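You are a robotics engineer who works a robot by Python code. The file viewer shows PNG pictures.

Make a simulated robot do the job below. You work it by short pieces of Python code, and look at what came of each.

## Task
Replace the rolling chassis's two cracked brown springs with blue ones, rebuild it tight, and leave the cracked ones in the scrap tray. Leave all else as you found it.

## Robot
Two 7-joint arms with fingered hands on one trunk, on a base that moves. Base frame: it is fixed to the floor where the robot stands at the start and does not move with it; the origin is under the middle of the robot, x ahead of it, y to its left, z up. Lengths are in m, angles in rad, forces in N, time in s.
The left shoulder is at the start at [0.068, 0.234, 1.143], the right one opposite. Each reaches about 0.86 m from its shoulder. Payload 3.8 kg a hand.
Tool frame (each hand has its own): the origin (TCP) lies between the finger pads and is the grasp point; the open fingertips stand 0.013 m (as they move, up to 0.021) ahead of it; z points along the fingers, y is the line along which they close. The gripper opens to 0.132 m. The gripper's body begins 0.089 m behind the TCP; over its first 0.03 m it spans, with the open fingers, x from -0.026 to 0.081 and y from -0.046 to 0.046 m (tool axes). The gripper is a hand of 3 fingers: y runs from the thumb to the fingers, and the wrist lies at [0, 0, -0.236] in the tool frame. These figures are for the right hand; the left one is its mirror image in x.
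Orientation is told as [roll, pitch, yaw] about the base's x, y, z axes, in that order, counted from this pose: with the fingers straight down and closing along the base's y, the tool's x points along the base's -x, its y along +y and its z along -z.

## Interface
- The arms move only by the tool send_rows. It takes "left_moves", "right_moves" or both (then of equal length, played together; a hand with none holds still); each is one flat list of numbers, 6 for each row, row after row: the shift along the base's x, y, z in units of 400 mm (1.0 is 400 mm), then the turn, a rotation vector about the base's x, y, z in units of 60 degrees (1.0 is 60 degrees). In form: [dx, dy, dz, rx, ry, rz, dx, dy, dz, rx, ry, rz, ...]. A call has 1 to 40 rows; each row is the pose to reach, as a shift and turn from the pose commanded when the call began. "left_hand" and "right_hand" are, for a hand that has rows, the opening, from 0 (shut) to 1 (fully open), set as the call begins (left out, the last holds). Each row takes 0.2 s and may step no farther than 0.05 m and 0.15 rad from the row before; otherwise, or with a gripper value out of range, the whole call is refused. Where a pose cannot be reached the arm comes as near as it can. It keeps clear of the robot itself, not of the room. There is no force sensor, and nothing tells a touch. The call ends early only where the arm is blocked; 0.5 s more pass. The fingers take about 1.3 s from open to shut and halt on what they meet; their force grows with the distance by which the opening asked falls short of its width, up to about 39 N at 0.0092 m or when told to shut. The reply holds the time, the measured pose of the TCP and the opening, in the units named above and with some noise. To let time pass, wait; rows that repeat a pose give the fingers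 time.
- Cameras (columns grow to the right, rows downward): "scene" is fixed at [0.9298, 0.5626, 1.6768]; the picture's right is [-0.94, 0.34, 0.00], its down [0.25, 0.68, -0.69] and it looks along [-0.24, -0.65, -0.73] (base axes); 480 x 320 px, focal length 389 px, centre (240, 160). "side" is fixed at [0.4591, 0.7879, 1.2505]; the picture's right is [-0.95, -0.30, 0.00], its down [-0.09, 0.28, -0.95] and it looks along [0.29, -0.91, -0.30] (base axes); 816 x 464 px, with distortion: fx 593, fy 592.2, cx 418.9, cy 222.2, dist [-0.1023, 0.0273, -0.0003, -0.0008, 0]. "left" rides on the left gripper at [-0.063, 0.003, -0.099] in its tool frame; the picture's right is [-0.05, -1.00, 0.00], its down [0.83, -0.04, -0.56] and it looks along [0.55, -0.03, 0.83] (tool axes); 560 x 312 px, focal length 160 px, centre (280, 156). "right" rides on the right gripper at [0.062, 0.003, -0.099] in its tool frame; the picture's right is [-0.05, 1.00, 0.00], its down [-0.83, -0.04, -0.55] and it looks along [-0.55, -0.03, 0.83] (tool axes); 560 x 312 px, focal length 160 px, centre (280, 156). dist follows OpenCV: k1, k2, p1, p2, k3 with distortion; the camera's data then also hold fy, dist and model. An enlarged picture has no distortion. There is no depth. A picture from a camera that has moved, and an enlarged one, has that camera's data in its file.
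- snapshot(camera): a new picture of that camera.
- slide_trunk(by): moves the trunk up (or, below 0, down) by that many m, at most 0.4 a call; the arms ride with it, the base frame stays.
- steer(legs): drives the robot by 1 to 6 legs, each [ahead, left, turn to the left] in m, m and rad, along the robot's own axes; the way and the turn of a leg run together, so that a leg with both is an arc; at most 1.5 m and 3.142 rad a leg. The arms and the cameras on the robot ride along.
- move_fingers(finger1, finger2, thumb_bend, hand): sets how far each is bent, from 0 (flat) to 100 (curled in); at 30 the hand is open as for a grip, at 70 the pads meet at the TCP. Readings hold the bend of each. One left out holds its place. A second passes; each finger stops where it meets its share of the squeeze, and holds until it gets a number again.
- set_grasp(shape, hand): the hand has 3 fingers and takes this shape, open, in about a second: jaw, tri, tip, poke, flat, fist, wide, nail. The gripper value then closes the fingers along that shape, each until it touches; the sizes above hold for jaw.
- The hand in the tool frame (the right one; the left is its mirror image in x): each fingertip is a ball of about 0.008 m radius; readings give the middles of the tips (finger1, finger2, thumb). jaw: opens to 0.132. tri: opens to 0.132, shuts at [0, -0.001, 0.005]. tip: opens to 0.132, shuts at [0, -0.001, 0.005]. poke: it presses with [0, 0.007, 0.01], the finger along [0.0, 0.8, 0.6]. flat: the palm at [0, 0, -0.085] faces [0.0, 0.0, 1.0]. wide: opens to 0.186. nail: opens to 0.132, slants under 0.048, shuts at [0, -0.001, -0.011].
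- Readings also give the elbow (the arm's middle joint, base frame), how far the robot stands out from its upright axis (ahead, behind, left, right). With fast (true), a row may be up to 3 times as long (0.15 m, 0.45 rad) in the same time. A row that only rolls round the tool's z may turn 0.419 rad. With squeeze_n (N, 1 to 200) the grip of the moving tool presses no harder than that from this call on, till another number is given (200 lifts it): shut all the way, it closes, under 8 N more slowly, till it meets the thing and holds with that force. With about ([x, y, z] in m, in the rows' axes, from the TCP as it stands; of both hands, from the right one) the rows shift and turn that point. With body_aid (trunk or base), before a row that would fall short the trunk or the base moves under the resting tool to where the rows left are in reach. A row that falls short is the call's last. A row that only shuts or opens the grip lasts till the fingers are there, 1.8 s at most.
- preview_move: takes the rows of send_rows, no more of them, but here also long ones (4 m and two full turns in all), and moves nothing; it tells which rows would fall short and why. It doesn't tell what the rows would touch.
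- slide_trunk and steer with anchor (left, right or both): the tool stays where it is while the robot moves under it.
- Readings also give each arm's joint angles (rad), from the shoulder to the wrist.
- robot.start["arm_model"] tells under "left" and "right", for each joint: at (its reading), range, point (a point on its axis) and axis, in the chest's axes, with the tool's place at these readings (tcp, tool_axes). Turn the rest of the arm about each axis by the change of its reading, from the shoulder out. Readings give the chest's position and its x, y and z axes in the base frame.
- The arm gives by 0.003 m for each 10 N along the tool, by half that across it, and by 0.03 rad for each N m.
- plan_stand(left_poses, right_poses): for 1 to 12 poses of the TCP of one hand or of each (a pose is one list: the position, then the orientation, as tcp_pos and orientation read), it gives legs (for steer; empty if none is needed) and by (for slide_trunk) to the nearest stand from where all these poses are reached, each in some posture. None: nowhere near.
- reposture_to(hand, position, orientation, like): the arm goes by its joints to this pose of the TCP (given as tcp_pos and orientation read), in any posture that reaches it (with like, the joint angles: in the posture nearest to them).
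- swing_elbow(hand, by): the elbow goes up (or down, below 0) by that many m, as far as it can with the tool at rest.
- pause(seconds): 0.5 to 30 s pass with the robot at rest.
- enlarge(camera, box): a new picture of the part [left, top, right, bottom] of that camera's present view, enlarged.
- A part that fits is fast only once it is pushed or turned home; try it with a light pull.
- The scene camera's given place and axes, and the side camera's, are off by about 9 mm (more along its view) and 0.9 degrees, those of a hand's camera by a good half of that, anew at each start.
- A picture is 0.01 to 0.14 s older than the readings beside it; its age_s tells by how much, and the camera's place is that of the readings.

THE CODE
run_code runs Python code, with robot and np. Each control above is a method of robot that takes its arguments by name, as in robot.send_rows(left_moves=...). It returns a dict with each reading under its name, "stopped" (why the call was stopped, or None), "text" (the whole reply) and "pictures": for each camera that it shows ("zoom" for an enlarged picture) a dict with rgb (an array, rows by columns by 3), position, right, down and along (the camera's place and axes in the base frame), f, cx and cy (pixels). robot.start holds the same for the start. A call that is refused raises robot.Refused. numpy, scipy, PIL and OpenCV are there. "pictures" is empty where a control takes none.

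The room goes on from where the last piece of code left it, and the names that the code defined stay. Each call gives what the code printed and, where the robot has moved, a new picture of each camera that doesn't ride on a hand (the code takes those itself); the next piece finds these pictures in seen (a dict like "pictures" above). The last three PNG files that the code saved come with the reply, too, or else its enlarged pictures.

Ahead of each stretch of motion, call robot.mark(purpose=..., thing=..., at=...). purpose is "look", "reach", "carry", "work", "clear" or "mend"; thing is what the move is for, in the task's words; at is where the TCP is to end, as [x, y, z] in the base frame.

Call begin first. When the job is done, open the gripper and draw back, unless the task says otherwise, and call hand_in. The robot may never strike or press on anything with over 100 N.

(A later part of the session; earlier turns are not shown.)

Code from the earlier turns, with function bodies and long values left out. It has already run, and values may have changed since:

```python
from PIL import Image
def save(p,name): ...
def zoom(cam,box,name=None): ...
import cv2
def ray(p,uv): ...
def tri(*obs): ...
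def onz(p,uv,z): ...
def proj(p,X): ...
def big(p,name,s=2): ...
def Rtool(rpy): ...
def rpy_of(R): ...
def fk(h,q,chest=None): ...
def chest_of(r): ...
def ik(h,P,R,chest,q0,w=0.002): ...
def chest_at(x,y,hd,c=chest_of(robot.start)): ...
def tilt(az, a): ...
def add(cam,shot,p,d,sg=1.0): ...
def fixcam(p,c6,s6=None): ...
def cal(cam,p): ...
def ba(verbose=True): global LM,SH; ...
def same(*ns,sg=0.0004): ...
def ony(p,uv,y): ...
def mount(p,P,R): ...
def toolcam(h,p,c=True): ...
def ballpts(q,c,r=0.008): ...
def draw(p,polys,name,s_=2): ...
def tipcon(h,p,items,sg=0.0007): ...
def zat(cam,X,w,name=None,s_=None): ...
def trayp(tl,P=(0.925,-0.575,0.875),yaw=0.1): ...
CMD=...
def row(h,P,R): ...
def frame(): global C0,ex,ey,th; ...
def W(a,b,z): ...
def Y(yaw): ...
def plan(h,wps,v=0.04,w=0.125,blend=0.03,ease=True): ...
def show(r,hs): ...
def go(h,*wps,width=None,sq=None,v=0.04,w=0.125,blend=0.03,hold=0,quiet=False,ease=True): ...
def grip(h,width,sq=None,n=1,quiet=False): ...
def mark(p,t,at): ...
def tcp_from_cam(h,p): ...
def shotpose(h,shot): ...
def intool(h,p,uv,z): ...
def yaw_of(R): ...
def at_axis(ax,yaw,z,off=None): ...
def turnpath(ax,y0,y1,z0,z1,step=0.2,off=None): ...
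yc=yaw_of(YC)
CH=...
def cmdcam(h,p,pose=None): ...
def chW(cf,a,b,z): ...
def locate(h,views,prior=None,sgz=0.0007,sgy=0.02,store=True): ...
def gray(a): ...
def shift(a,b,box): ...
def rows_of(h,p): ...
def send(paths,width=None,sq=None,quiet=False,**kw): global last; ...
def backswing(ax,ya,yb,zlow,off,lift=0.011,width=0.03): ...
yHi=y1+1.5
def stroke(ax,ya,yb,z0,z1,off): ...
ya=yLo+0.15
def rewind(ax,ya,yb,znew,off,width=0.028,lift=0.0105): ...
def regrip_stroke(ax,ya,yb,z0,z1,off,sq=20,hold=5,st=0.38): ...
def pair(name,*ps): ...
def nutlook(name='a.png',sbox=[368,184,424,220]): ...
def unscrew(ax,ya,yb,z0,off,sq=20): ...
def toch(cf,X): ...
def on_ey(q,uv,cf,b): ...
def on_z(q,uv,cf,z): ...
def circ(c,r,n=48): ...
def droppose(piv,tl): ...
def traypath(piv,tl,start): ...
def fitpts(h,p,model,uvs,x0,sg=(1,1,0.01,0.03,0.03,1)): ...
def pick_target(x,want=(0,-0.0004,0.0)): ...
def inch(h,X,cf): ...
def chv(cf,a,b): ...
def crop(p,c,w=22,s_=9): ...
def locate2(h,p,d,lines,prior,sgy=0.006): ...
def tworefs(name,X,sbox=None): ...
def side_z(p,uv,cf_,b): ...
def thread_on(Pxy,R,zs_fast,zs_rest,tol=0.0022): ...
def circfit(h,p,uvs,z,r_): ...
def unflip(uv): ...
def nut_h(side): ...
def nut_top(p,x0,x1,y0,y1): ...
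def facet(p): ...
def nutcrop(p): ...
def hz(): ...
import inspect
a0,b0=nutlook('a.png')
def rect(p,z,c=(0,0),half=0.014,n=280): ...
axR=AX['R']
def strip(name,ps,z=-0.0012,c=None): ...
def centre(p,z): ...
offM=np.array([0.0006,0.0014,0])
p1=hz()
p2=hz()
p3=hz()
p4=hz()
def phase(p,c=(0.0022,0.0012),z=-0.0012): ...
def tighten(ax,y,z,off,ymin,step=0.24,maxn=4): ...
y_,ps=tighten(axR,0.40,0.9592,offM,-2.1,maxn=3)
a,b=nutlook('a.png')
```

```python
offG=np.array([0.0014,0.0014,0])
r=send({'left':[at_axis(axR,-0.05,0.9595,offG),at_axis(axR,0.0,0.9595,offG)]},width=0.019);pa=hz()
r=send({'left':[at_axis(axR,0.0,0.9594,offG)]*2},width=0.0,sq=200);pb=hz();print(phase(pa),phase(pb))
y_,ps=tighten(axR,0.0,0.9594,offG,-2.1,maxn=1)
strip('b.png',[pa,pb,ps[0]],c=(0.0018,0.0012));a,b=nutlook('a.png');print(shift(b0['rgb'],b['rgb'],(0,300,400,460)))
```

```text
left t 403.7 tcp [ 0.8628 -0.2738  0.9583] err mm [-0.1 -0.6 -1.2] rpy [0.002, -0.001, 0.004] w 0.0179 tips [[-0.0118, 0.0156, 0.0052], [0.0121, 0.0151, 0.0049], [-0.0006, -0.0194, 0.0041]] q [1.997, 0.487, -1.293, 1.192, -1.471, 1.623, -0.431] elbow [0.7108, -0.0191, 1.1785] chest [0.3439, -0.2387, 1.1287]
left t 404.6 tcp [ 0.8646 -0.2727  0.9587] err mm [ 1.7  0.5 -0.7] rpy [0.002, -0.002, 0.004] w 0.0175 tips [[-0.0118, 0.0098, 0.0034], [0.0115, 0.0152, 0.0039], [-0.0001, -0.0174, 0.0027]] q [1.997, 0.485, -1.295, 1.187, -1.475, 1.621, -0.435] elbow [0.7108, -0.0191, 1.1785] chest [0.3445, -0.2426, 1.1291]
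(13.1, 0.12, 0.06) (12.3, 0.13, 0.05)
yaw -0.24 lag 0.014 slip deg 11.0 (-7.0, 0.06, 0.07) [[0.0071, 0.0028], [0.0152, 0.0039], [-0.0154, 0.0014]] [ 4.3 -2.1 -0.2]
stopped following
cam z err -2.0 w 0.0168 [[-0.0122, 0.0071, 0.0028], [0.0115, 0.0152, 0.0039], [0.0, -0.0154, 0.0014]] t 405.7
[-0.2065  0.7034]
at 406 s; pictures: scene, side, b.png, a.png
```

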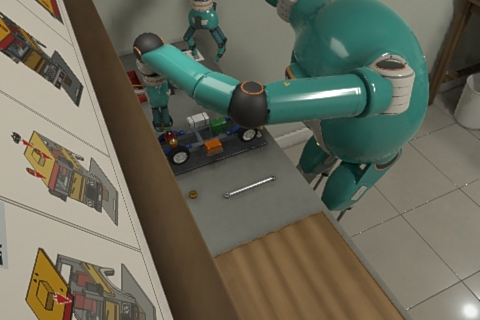

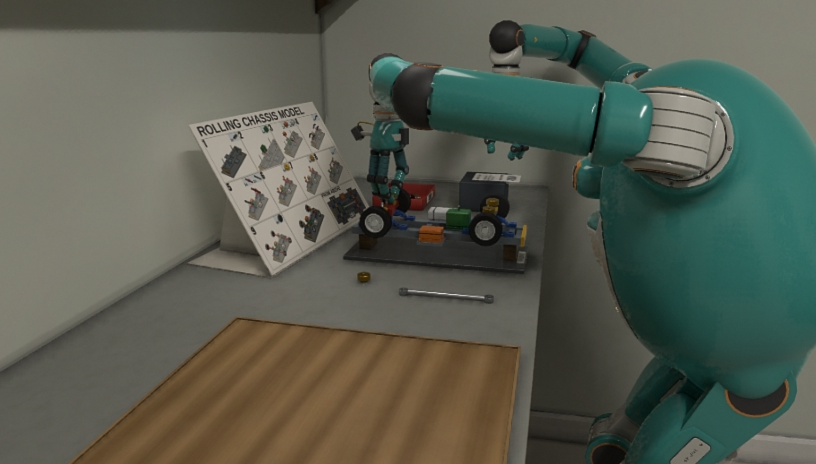

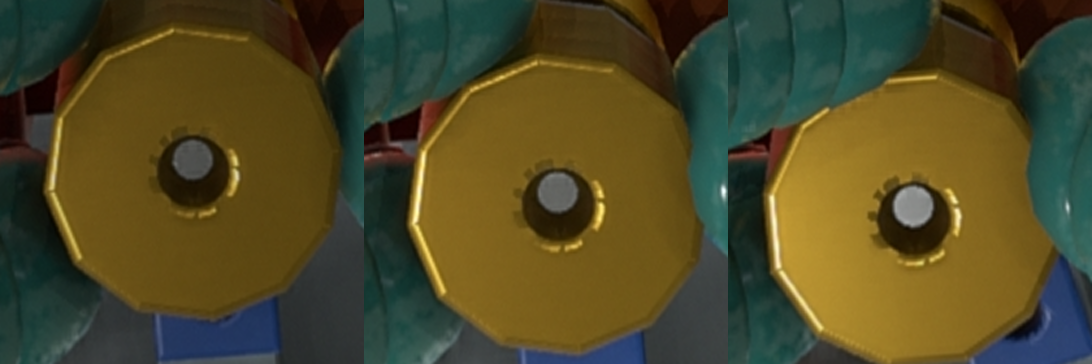

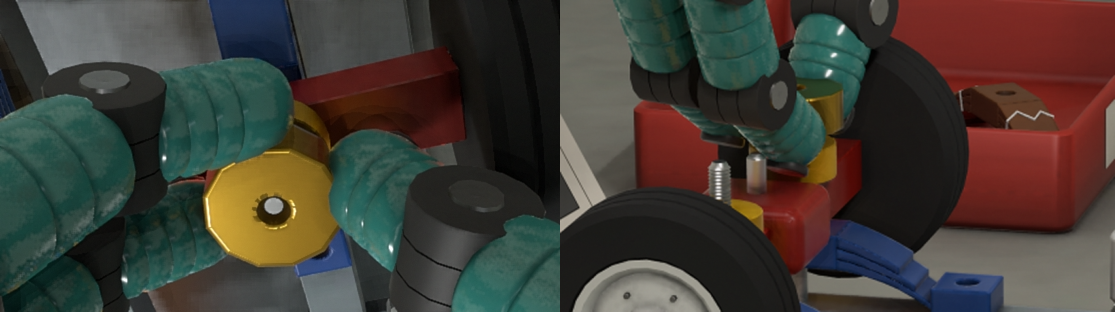

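```python
mark('clear','right rear thumb nut',axR+[0,0,0.975])
r=send({'left':[at_axis(axR,-0.24,0.9596,offM),at_axis(axR,-0.15,0.9600,offM),at_axis(axR,-0.05,0.9615,offM),at_axis(axR,0.0,0.968,offM)]},width=0.020)
pa=hz()
nL=np.array([0.846,-0.090,0])
mark('reach','left rear thumb nut',at_axis(nL,yc,0.882)[0])
r=go('left',(axR+[0,0,1.003],Y(0.15)),(nL+[0,-0.035,1.0],Y(1.2)),at_axis(nL,yc,0.93),at_axis(nL,yc,0.882),width=0.034,blend=0.03)
p=hz();pair('a.png',pa,p)
print(phase(pa,(0.001,0.0014),0.0072))
zat('side',nL+[0,0,0.865],56,'b.png')
```

```text
left t 407.0 tcp [ 0.8646 -0.2728  0.9675] err mm [ 2.5  0.4 -0.5] rpy [0.004, 0.0, 0.0] w 0.0207 tips [[-0.0114, 0.0098, 0.0035], [0.0116, 0.0175, 0.005], [0.0003, -0.0177, 0.0016]] q [2.009, 0.485, -1.288, 1.176, -1.466, 1.637, -0.443] elbow [0.7085, -0.019, 1.1825] chest [0.3443, -0.2425, 1.1292]
left t 410.7 tcp [ 0.8469 -0.0897  0.8832] err mm [-0.5  0.7  1.2] rpy [0.002, 0.002, 1.658] w 0.0339 tips [[-0.0127, 0.0252, 0.0051], [0.0118, 0.0252, 0.0048], [-0.0004, -0.0264, 0.0037]] q [1.792, 0.99, -1.388, 1.648, -1.51, 1.443, 1.134] elbow [0.6726, 0.1504, 1.1555] chest [0.3447, -0.2398, 1.1277]
(10.6, 0.12, 0.08)
at 411 s; pictures: scene, side, a.png, b.png
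```

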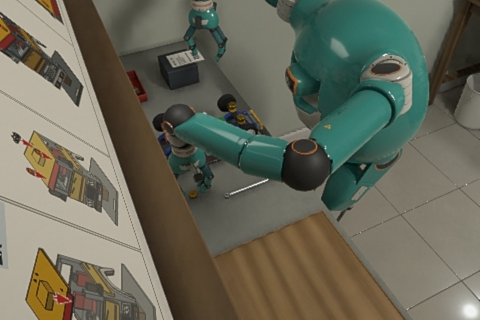

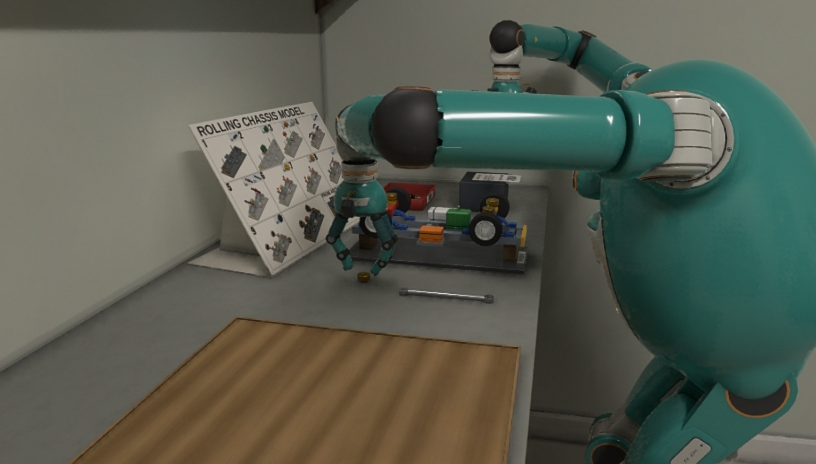

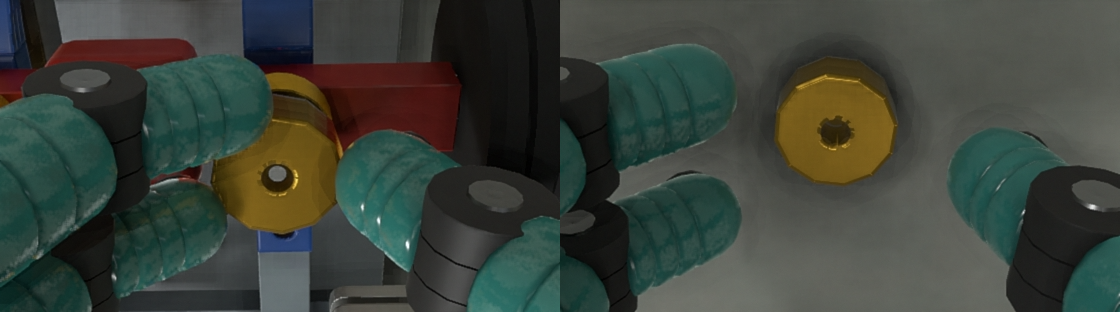

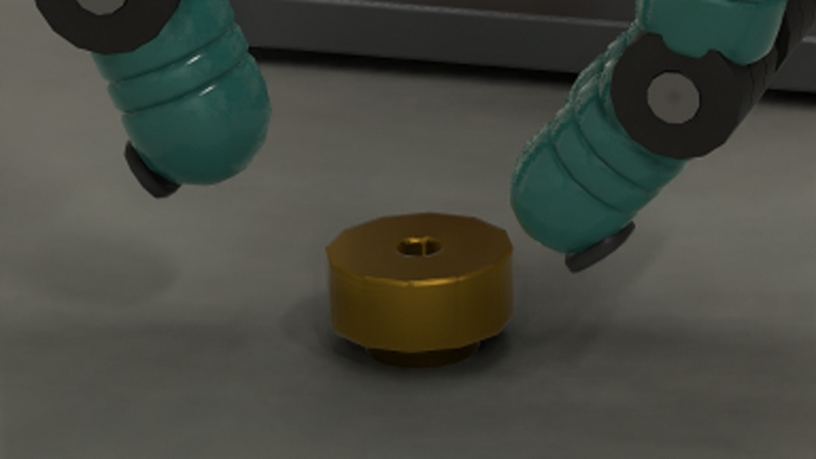

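```python
c=intool('left',p,(276.3,133),0.0195);print(c)
P,R=CMD['left'];nW=P+R@c;nW[2]=0;print(nW)
mark('reach','left rear thumb nut',at_axis(nW,yc,0.8645)[0])
r=send({'left':[at_axis(nW,yc,z) for z in (0.877,0.870,0.866,0.8645)]},quiet=True)
r=grip('left',0.0,sq=12,n=2)
p=hz();save(p,'a.png');zat('side',nW+[0,0,0.865],56,'b.png')
```

```text
[0.0008 0.0008 0.0195]
[ 0.8467 -0.0913  0.    ]
left t 412.7 tcp [ 0.8496 -0.0911  0.8642] err mm [ 1.4  0.6 -0.3] rpy [-0.003, 0.0, 1.659] w 0.0123 tips [[-0.0117, 0.0166, 0.006], [0.0126, 0.0154, 0.0056], [-0.0001, -0.0163, 0.005]] q [1.768, 0.97, -1.398, 1.632, -1.538, 1.417, 1.131] elbow [0.674, 0.1462, 1.1453] chest [0.3446, -0.2398, 1.1277]
at 413 s; pictures: scene, side, a.png, b.png
```

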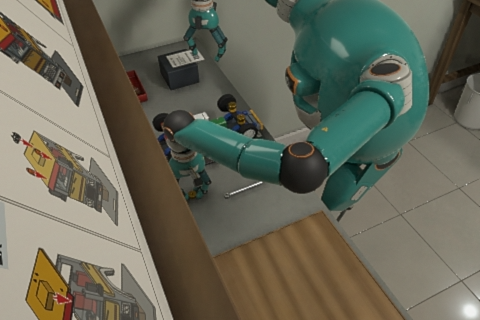

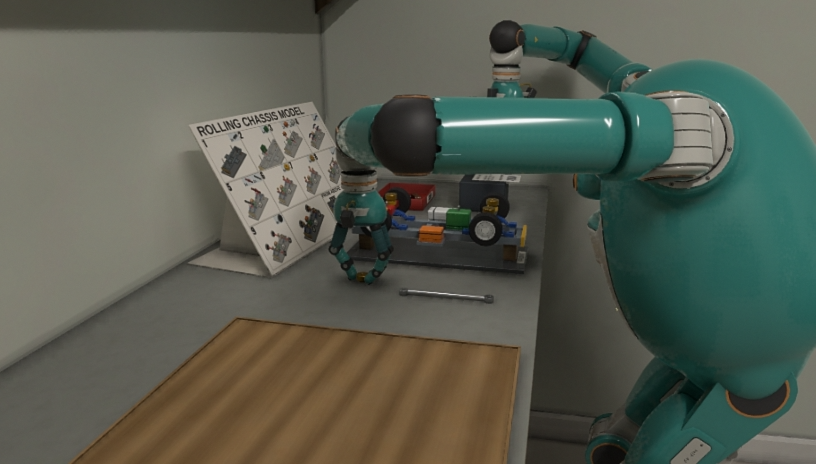

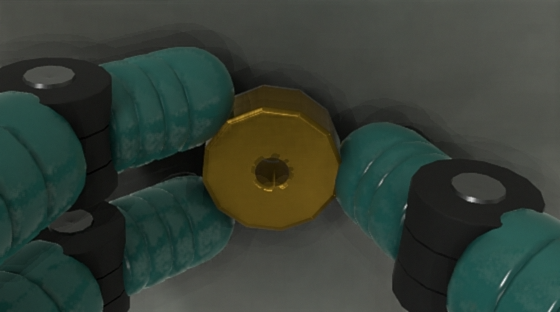

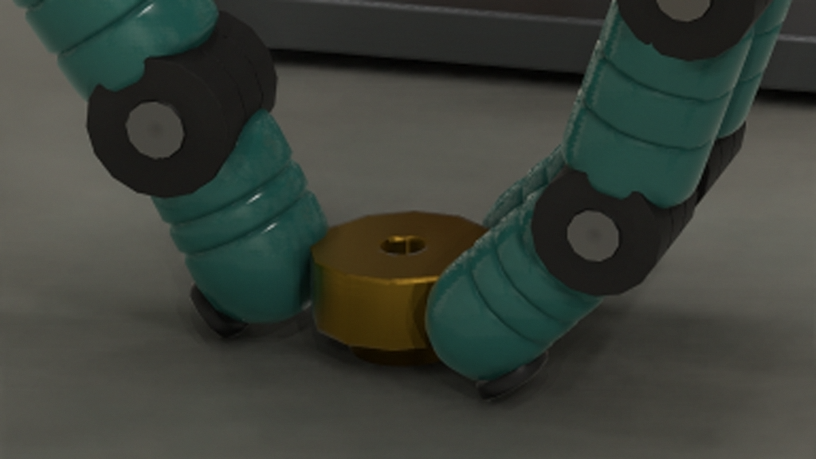

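```python
print(intool('left',p,(271.5,173.5),0.0018))
axL=np.array([0.8566,-0.2120,0])
mark('carry','left rear thumb nut',at_axis(axL,yHi,0.9645)[0])
P=CMD['left'][0]
r=go('left',(P+[0,0,0.05],Y(yc+0.1)),(np.array([0.850,-0.11,1.003]),Y(2.3)),(at_axis(axL,yHi,1.0)[0],Y(yHi-0.1)),at_axis(axL,yHi,0.984),blend=0.04,quiet=True)
r=send({'left':[at_axis(axL,yHi,z) for z in (0.982,0.981,0.981)]})
ph=hz();pw=zoom('left',[190,85,370,185]);pair('b.png',ph,pw)
X=axL+[0,0,0.962];ra,rb=tworefs('a.png',X)
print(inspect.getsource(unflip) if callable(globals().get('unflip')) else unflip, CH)
```

```text
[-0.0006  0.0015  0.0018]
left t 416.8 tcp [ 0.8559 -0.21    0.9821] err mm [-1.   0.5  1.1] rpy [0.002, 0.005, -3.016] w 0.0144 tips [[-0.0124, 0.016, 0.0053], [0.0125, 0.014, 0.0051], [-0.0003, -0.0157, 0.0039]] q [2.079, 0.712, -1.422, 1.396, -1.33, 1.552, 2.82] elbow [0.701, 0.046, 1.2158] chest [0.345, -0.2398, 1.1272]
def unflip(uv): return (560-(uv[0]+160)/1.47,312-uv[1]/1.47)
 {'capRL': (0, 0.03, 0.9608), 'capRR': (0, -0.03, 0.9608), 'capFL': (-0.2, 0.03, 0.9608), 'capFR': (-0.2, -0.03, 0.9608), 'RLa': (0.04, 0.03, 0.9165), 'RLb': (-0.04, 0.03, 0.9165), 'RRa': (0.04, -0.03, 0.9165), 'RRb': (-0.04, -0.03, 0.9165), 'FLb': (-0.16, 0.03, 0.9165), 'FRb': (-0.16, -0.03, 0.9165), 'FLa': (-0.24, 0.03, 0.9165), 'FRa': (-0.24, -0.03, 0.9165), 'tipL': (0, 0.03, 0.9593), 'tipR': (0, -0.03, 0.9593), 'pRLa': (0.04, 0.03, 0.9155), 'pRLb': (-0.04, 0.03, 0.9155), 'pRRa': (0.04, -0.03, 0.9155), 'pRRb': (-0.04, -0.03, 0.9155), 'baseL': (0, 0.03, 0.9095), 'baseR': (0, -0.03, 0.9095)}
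at 417 s; pictures: scene, side, b.png, a.png
```

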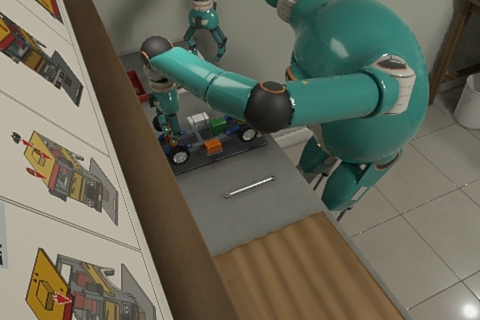

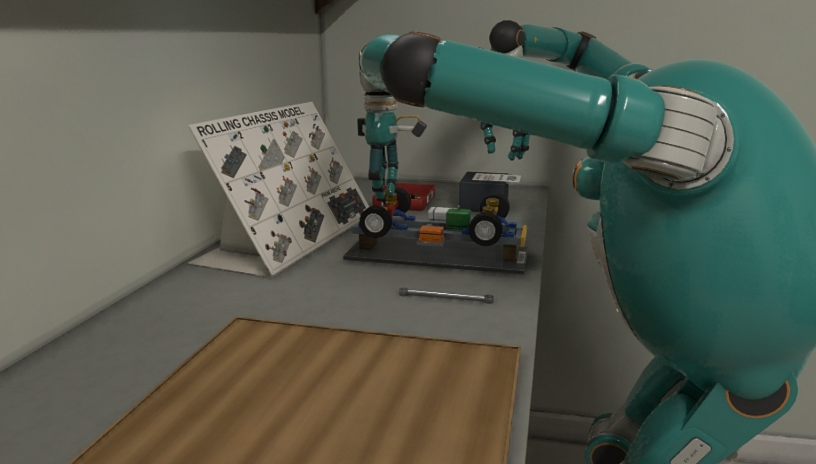

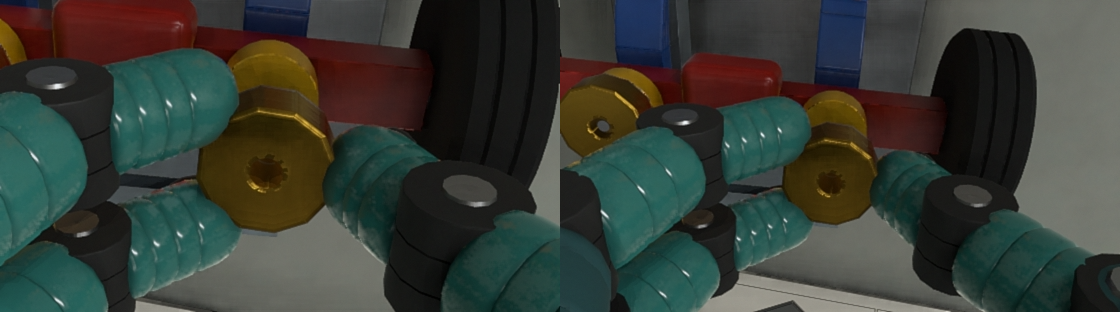

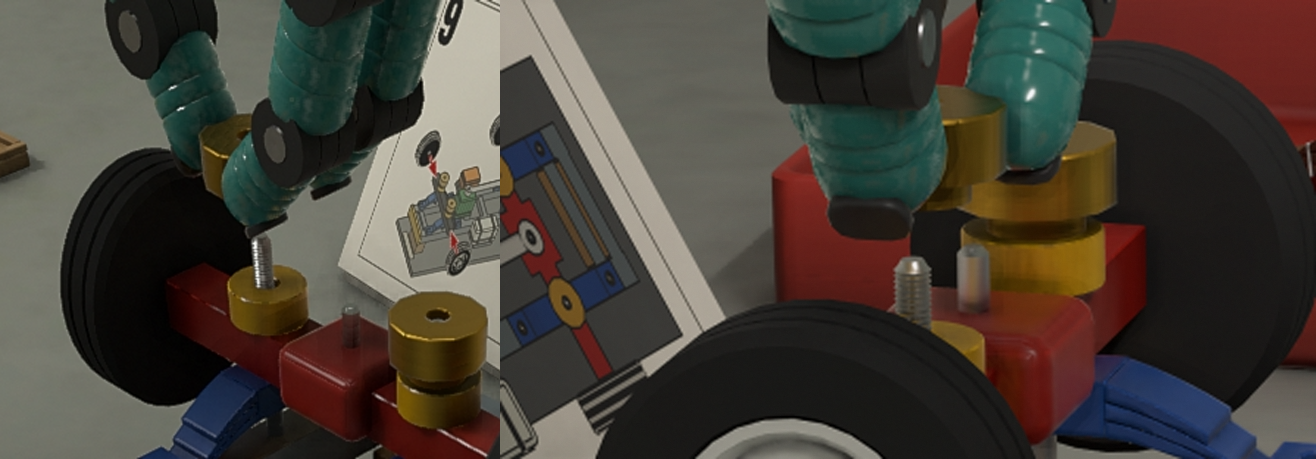

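```python
print('nut in tool',intool('left',ph,(266,172),0.0018),intool('left',ph,(266,172),0.001))
P,R=CMD['left']
q=cmdcam('left',pw);print('capRR from left cam',onz(q,(44,127.5),0.9608))
ra2=zat('right',axL+[0,0,0.965],60);rb2=zat('side',axL+[0,0,0.965],36)
def up(p,s): 
    return cv2.resize(p['rgb'].astype(np.uint8),None,fx=s,fy=s,interpolation=cv2.INTER_CUBIC)
Image.fromarray(up(ra2,2)[::-1,::-1]).save('a.png');save(rb2,'b.png');big(pw,'c.png',2)
```

```text
nut in tool [-0.0008  0.0024  0.0018] [-0.0013  0.0024  0.001 ]
capRR from left cam [ 0.8617 -0.2718  0.9608]
at 417 s; pictures: a.png, b.png, c.png
```

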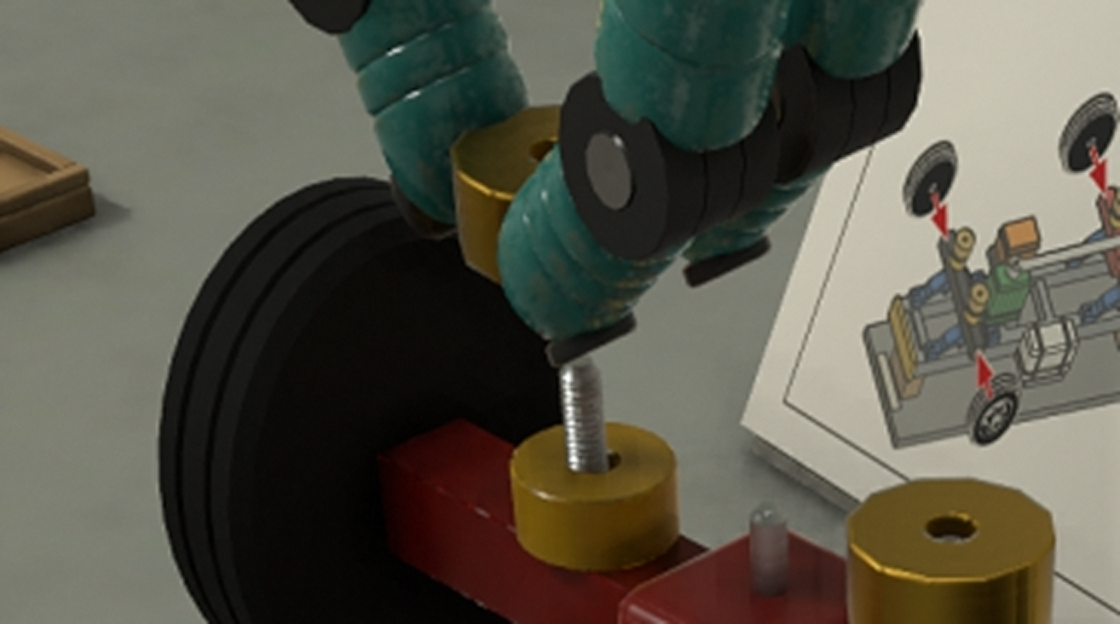

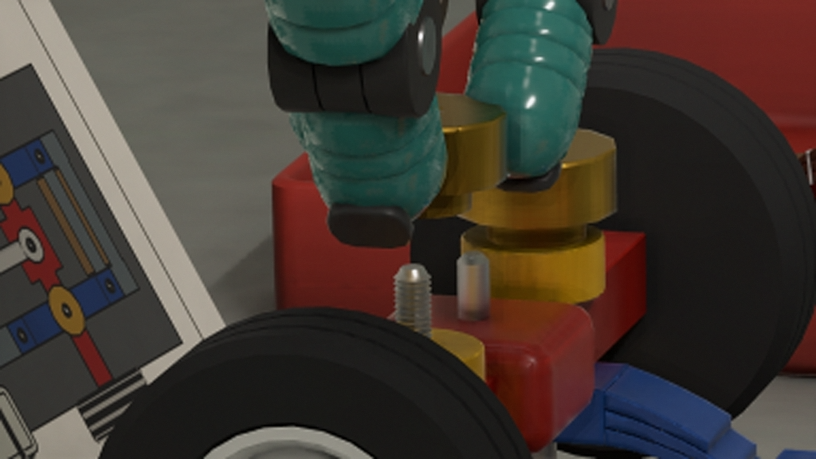

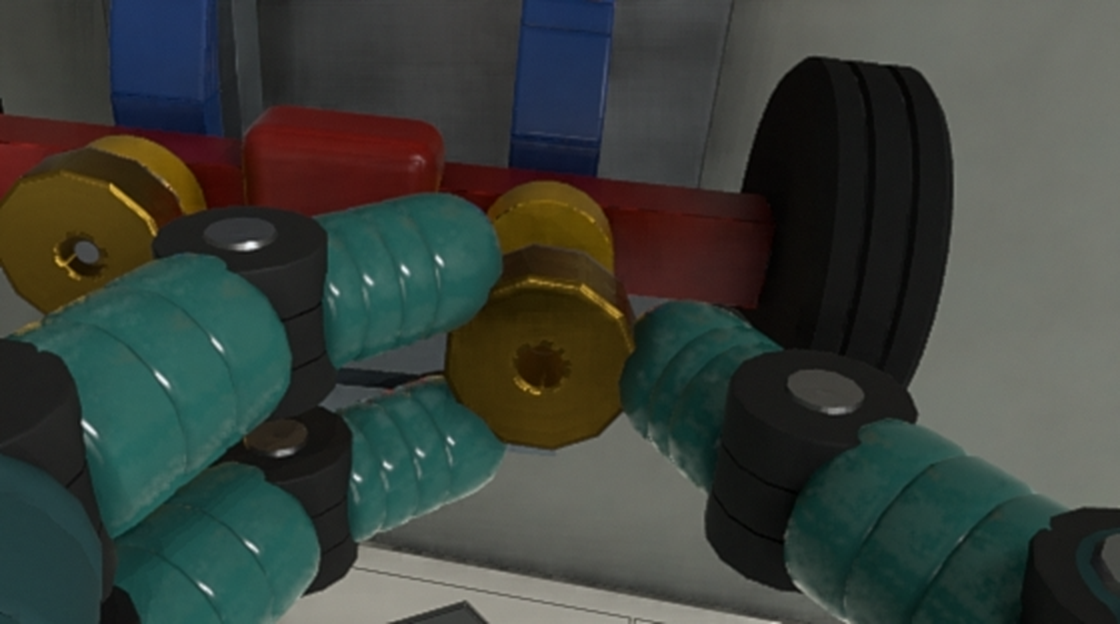

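```python
def uf(uv): return (560-uv[0]/2-0.25,312-uv[1]/2-0.25)
qa=cal('right',ra2);qb=cal('side',rb2)
def lateral(q,uv_ref,zref,uv,z):
    A=onz(q,uv_ref,zref);B=onz(q,uv,z);d=A[:2]-q['position'][:2];d/=np.linalg.norm(d);n=np.array([-d[1],d[0]])
    return n,(B-A)[:2]@n,(B-A)[:2]@d,A
for uv in [(553,152),(556,152)]:
    print('right',lateral(qa,uf((588,470)),0.948,uf(uv),0.9792), lateral(qa,uf((580,368)),0.958,uf(uv),0.9792)[1:3])
print('side',lateral(qb,(412,270),0.9593,(408,118),0.9792))
print('right nut by right cam',onz(qa,uf((951,527)),0.9608))
print('spacer by left cam',onz(q,(275,123),0.948),proj(q,axL+[0,0,0.948])*2,proj(q,axL+[0,0,0.9792])*2)
```

```text
right (array([-0.82  ,  0.5724]), np.float64(0.0011608008130862997), np.float64(0.004912250938482005), array([ 0.8577, -0.2124,  0.948 ])) (np.float64(0.001147646984653623), np.float64(0.0021780107150274545))
right (array([-0.82  ,  0.5724]), np.float64(0.0008261857131299896), np.float64(0.004882850798483388), array([ 0.8577, -0.2124,  0.948 ])) (np.float64(0.0008130328939647679), np.float64(0.002148599090400782))
side (array([0.9287, 0.3709]), np.float64(4.581574707321145e-05), np.float64(0.003452180527464879), array([ 0.8566, -0.2127,  0.9593]))
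right nut by right cam [ 0.8641 -0.271   0.9608]
spacer by left cam [ 0.8546 -0.2126  0.948 ] [551.7968 259.9478] [549.121  368.1383]
at 417 s; pictures: none, as the robot has not moved
```

```python
P,R=CMD['left'];Pxy=np.array([P[0]+0.0002,P[1]-0.0005,0])
a=thread_on(Pxy,R,(0.978,0.975,0.972,0.970),(0.967,0.9645))
a,b=nutlook('a.png');ra,rb=tworefs('b.png',X)
print(intool('left',a,(266,172),0.0018))
```

```text
lag 0.0004
left t 418.6 tcp [ 0.857  -0.2104  0.9654] err mm [-0.1  0.6  0.9] rpy [-0.002, -0.004, -3.017] w 0.0141 tips [[-0.0126, 0.0153, 0.0044], [0.0127, 0.0134, 0.0056], [0.0003, -0.0152, 0.0038]] q [2.056, 0.7, -1.435, 1.388, -1.344, 1.532, 2.817] elbow [0.7032, 0.0431, 1.2064] chest [0.345, -0.2397, 1.1272]
cam z err -0.4 w 0.0141 [[-0.0126, 0.0153, 0.0044], [0.0127, 0.0134, 0.0056], [0.0003, -0.0152, 0.0038]] t 418.6
[-0.0008  0.0024  0.0018]
at 419 s; pictures: scene, side, a.png, b.png
```

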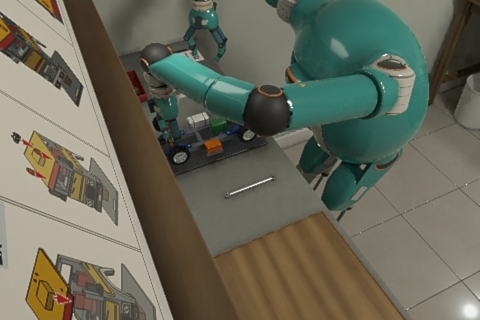

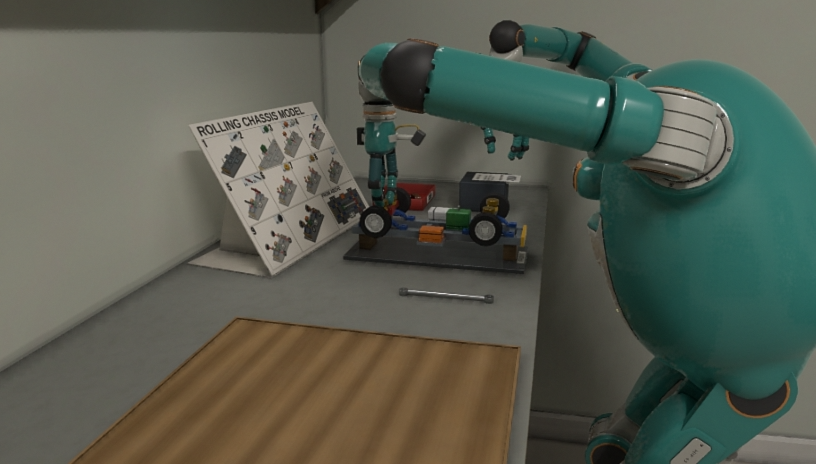

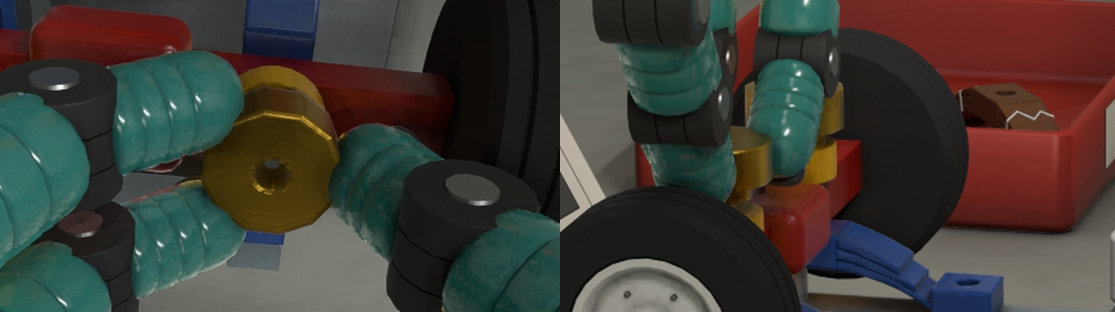

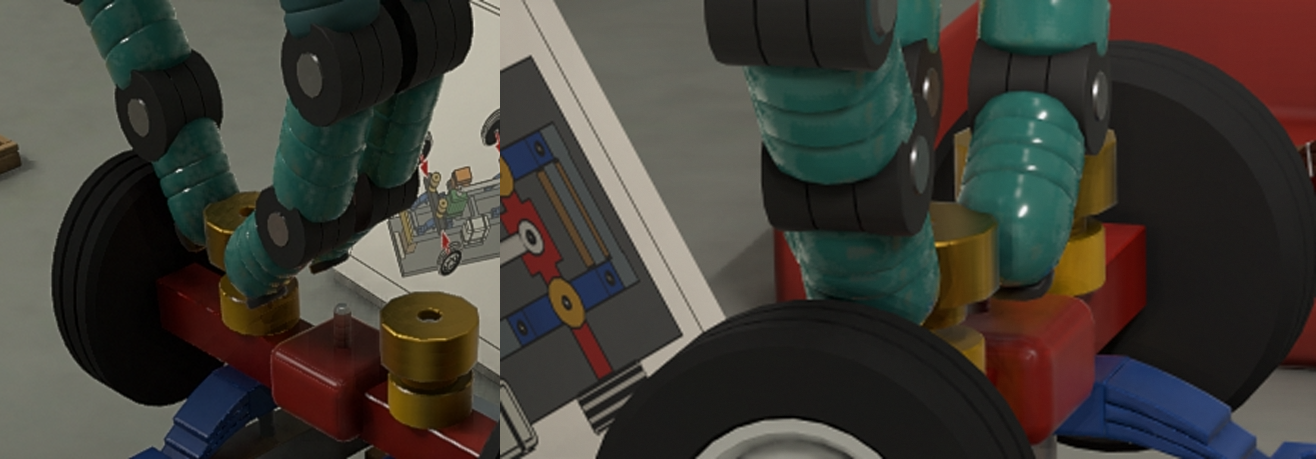

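```python
c=intool('left',a,(270.5,174),0.0014);print(c, Pxy+R@c)
axL=np.array([0.8566,-0.2122,0])
mark('work','left rear thumb nut',at_axis(axL,ya,0.9625)[0])
r=send({'left':[at_axis(axL,yHi,0.9634)]+turnpath(axL,yHi,ya,0.9632,0.9625,0.36)})
a,b=nutlook('a.png');ra,rb=tworefs('b.png',X);REFL={'s1':(a,b,ra,rb)}
```

```text
[-0.0007  0.0017  0.0014] [ 0.8566 -0.2128 -0.0014]
left t 422.5 tcp [ 0.8555 -0.2109  0.9635] err mm [-0.2  0.1  1. ] rpy [-0.001, -0.002, -2.136] w 0.0129 tips [[-0.0126, 0.0153, 0.0044], [0.0127, 0.0134, 0.0056], [-0.0008, -0.0145, 0.0049]] q [1.918, 0.667, -1.225, 1.391, -1.496, 1.663, -2.56] elbow [0.7089, 0.0468, 1.1711] chest [0.343, -0.2398, 1.1286]
cam z err 1.2 w 0.0129 [[-0.0126, 0.0153, 0.0044], [0.0127, 0.0134, 0.0056], [-0.0008, -0.0145, 0.0049]] t 422.5
at 422 s; pictures: scene, side, a.png, b.png
```

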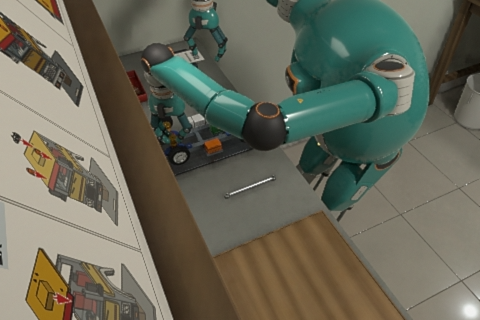

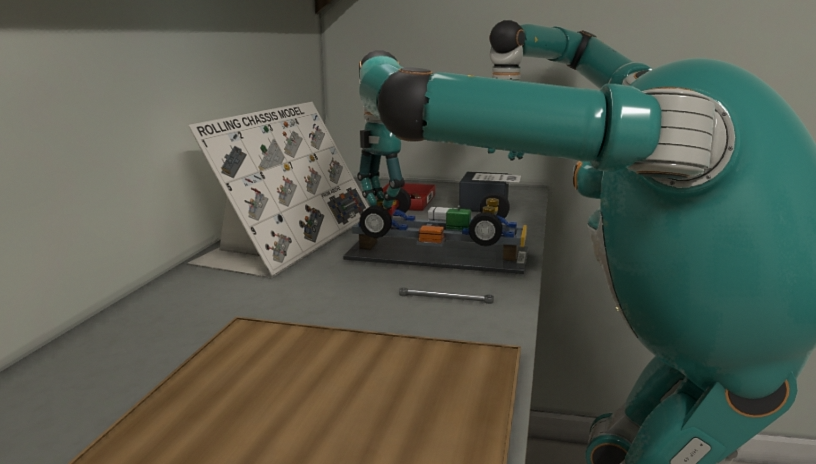

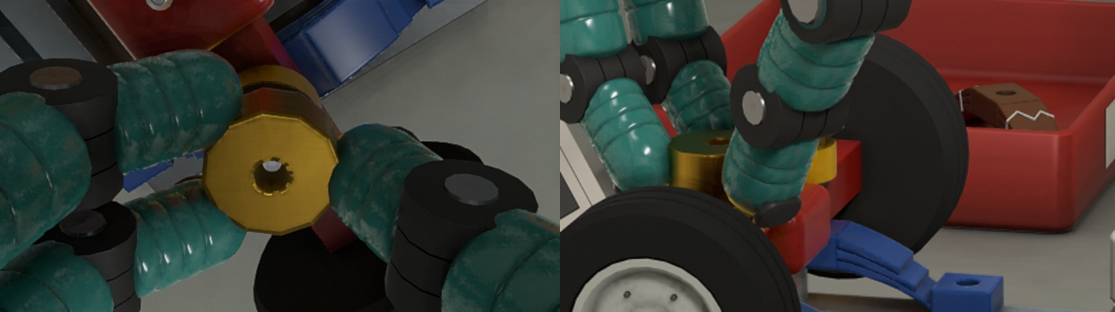

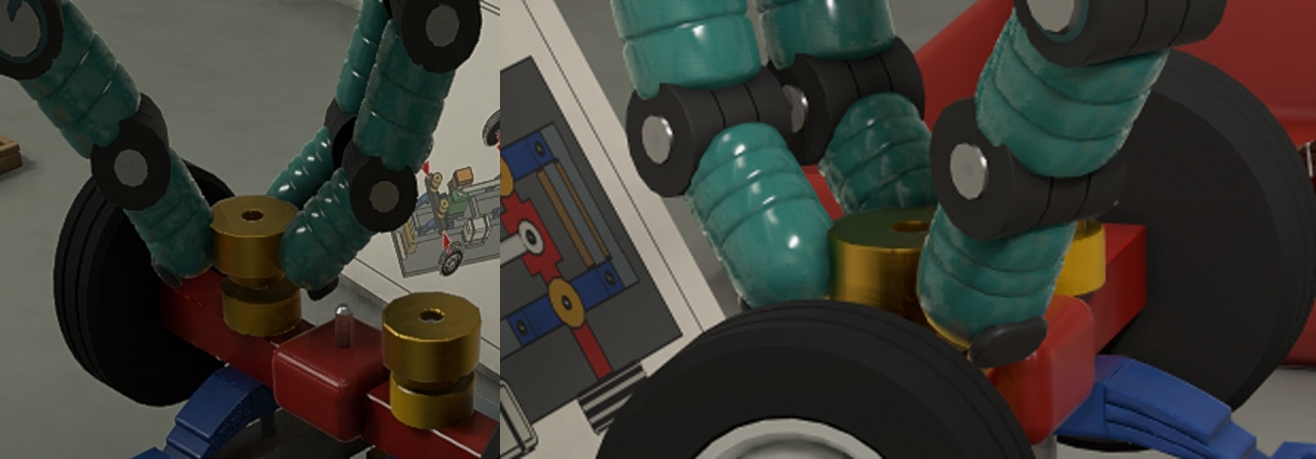

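```python
offL=np.array([-0.0002,0.0014,0]);zn=0.9627
def nuttop(ra):
    return ra
r=rewind(axL,ya,yHi,zn,offL);print(r['left_tcp_pos'],r['left_fingertips'])
pq=hz()
r=regrip_stroke(axL,yHi,ya,zn,zn-0.0007,offL,sq=18);show(r,['left'])
a,b=nutlook('a.png');ra,rb=tworefs('b.png',X);REFL['s2']=(a,b,ra,rb)
pair('c.png',pq,a)
```

```text
[0.856, -0.2108, 0.9634] [[-0.012, 0.022, 0.0052], [0.0118, 0.0221, 0.0049], [0.0002, -0.0215, 0.0032]]
left t 433.5 tcp [ 0.8545 -0.2111  0.9626] err mm [-1.   0.2  0.6] rpy [-0.001, -0.003, -2.134] w 0.0144 tips [[-0.0119, 0.0153, 0.0049], [0.012, 0.0137, 0.0043], [0.0, -0.0153, 0.0038]] q [1.918, 0.672, -1.239, 1.4, -1.489, 1.648, -2.553] elbow [0.707, 0.0477, 1.1708] chest [0.3443, -0.2401, 1.1303]
cam z err -0.8 w 0.0144 [[-0.0119, 0.0153, 0.0049], [0.012, 0.0137, 0.0043], [0.0, -0.0153, 0.0038]] t 433.5
at 433 s; pictures: scene, side, a.png, b.png, c.png
```

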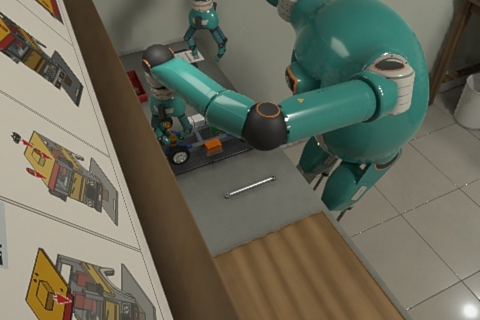

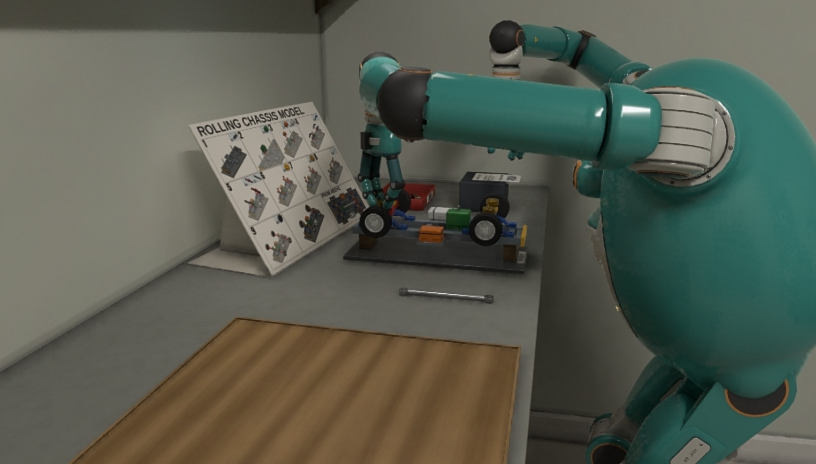

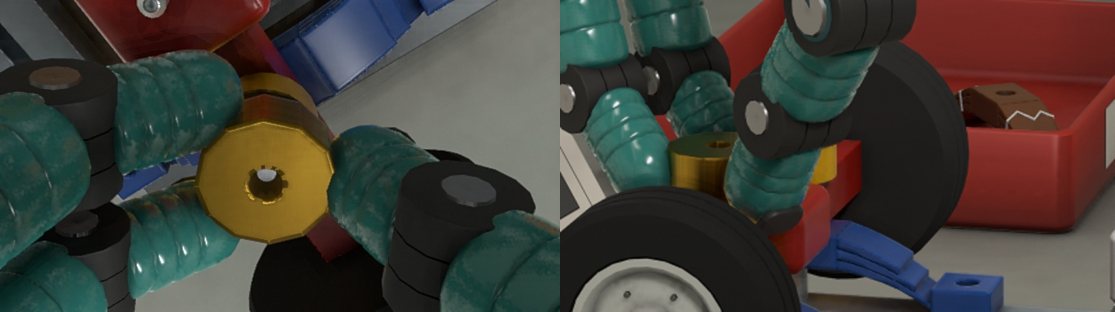

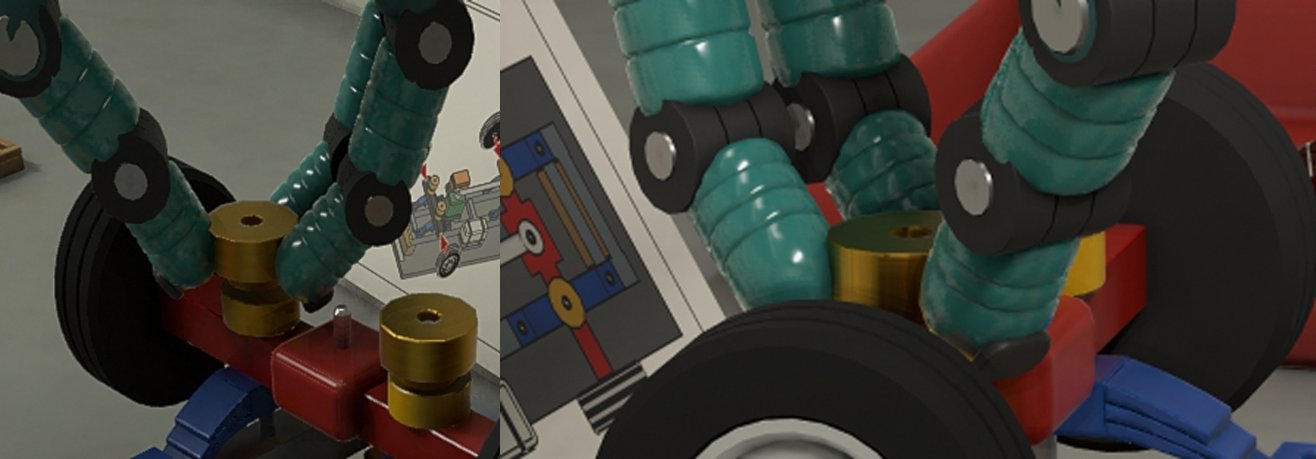

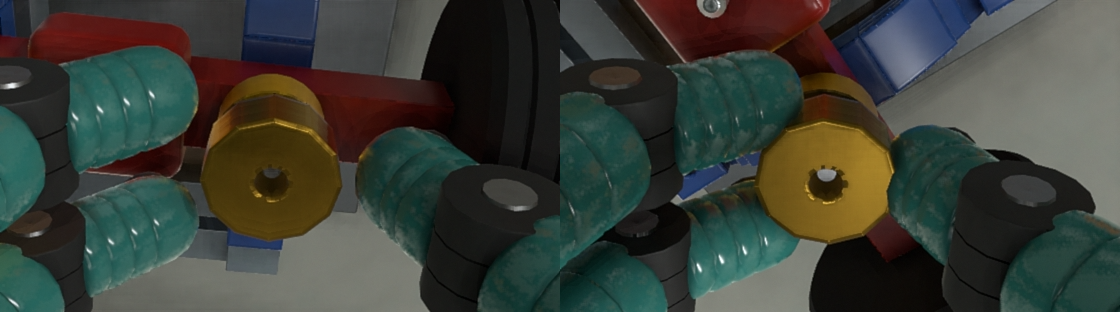

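```python
for k in (3,4):
    zn-=0.0006
    r=rewind(axL,ya,yHi,zn,offL);pq=hz()
    r=regrip_stroke(axL,yHi,ya,zn,zn-0.0007,offL,sq=18);show(r,['left'])
    a,b=nutlook('a.png');ra,rb=tworefs('b.png',X);REFL['s%d'%k]=(a,b,ra,rb)
    print(k,zn,phase(pq,(0.0002,0.0018),-0.0003),phase(a,(0.0002,0.0018),-0.0003))
pair('c.png',pq,a)
```

```text
left t 444.0 tcp [ 0.855  -0.2089  0.96  ] err mm [-0.5  2.4 -1.4] rpy [0.001, -0.002, -2.138] w 0.0144 tips [[-0.0124, 0.0156, 0.0049], [0.0117, 0.013, 0.0045], [0.0002, -0.0144, 0.0028]] q [1.92, 0.674, -1.243, 1.4, -1.489, 1.644, -2.56] elbow [0.7079, 0.0481, 1.1735] chest [0.3431, -0.2406, 1.1299]
cam z err -1.4 w 0.0144 [[-0.0124, 0.0156, 0.0049], [0.0117, 0.013, 0.0045], [0.0002, -0.0144, 0.0028]] t 444.0
3 0.9621 (0.3, 0.13, 0.04) (2.1, 0.19, 0.08)
left t 454.8 tcp [ 0.8546 -0.2093  0.9603] err mm [-0.9  2.  -0.5] rpy [-0.002, 0.002, -2.135] w 0.0148 tips [[-0.0119, 0.0157, 0.0049], [0.011, 0.0123, 0.0046], [-0.0003, -0.015, 0.0035]] q [1.939, 0.677, -1.262, 1.401, -1.475, 1.639, -2.555] elbow [0.7072, 0.0487, 1.1731] chest [0.3431, -0.24, 1.1289]
cam z err -0.5 w 0.0148 [[-0.0119, 0.0157, 0.0049], [0.011, 0.0123, 0.0046], [-0.0003, -0.015, 0.0035]] t 454.8
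4 0.9614999999999999 (-2.6, 0.11, 0.06) (4.8, 0.17, 0.06)
at 455 s; pictures: scene, side, a.png, b.png, c.png
```

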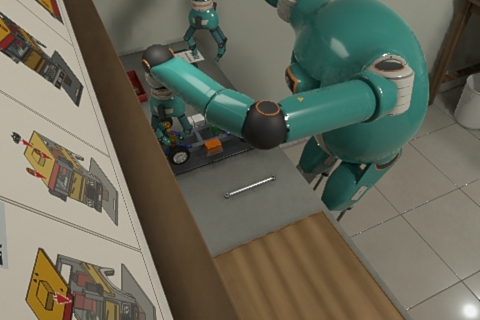

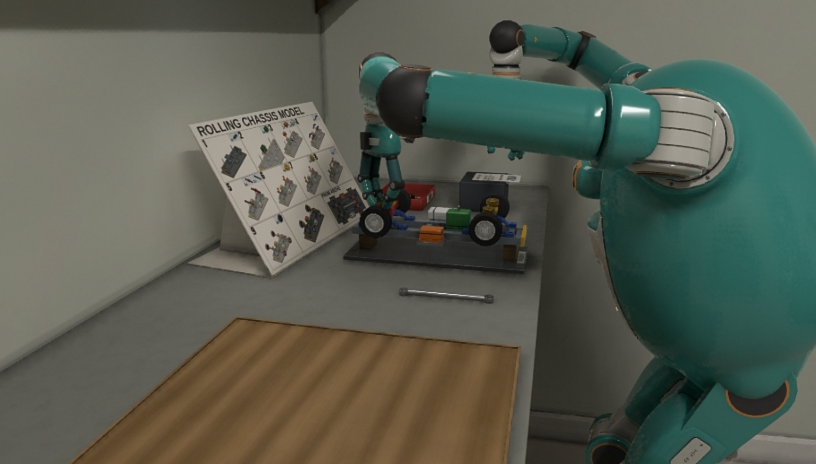

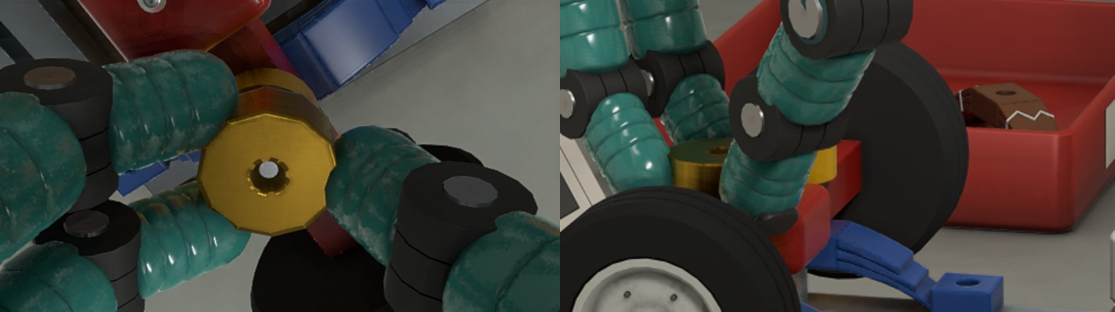

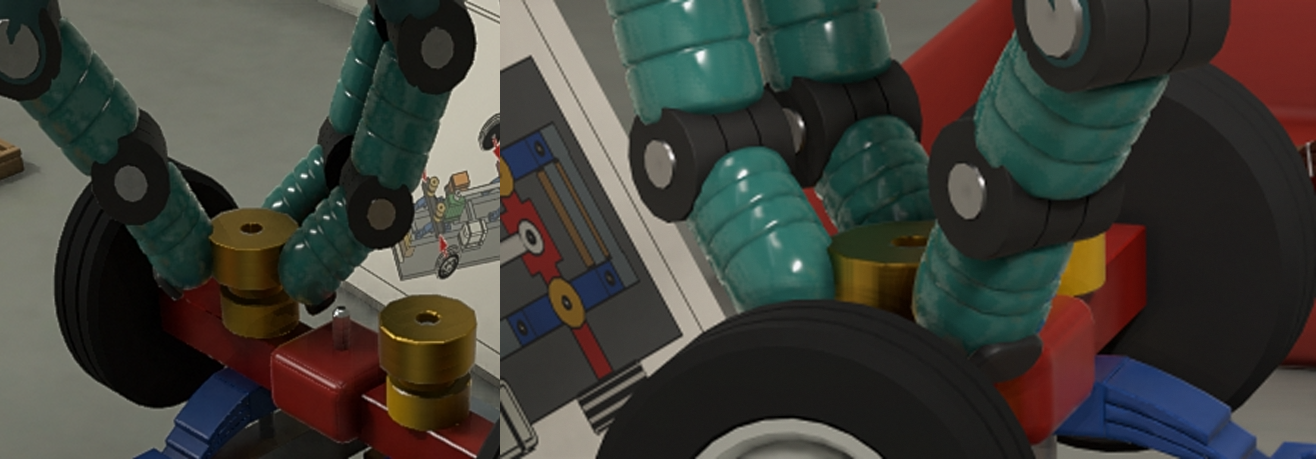

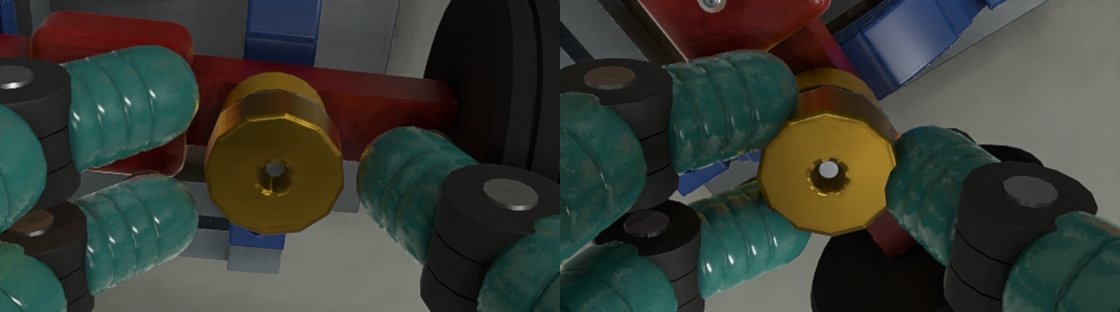

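```python
offM=np.array([0.0006,0.0014,0]);zn=0.9606
r=rewind(axL,ya,yHi,zn,offM);pq=hz()
r=regrip_stroke(axL,yHi,-0.45,zn,0.9598,offM,sq=22);show(r,['left'])
a,b=nutlook('a.png');print(phase(pq,(0.0005,0.0018),-0.0008),phase(a,(0.0005,0.0018),-0.0008))
strip('b.png',[pq,a],c=(0.0005,0.0016))
```

```text
left t 464.7 tcp [ 0.8561 -0.2149  0.9595] err mm [-0.4 -1.2 -0.3] rpy [0.005, 0.003, -0.45] w 0.0152 tips [[-0.0122, 0.0126, 0.0041], [0.012, 0.0136, 0.0045], [0.0002, -0.0151, 0.0024]] q [1.969, 0.667, -1.314, 1.384, -1.445, 1.607, -0.876] elbow [0.7059, 0.0455, 1.183] chest [0.3442, -0.2399, 1.1293]
cam z err -0.1 w 0.0152 [[-0.0122, 0.0126, 0.0041], [0.012, 0.0136, 0.0045], [0.0002, -0.0151, 0.0024]] t 464.7
(-1.2, 0.15, 0.03) (-12.1, 0.19, 0.12)
at 465 s; pictures: scene, side, a.png, b.png
```

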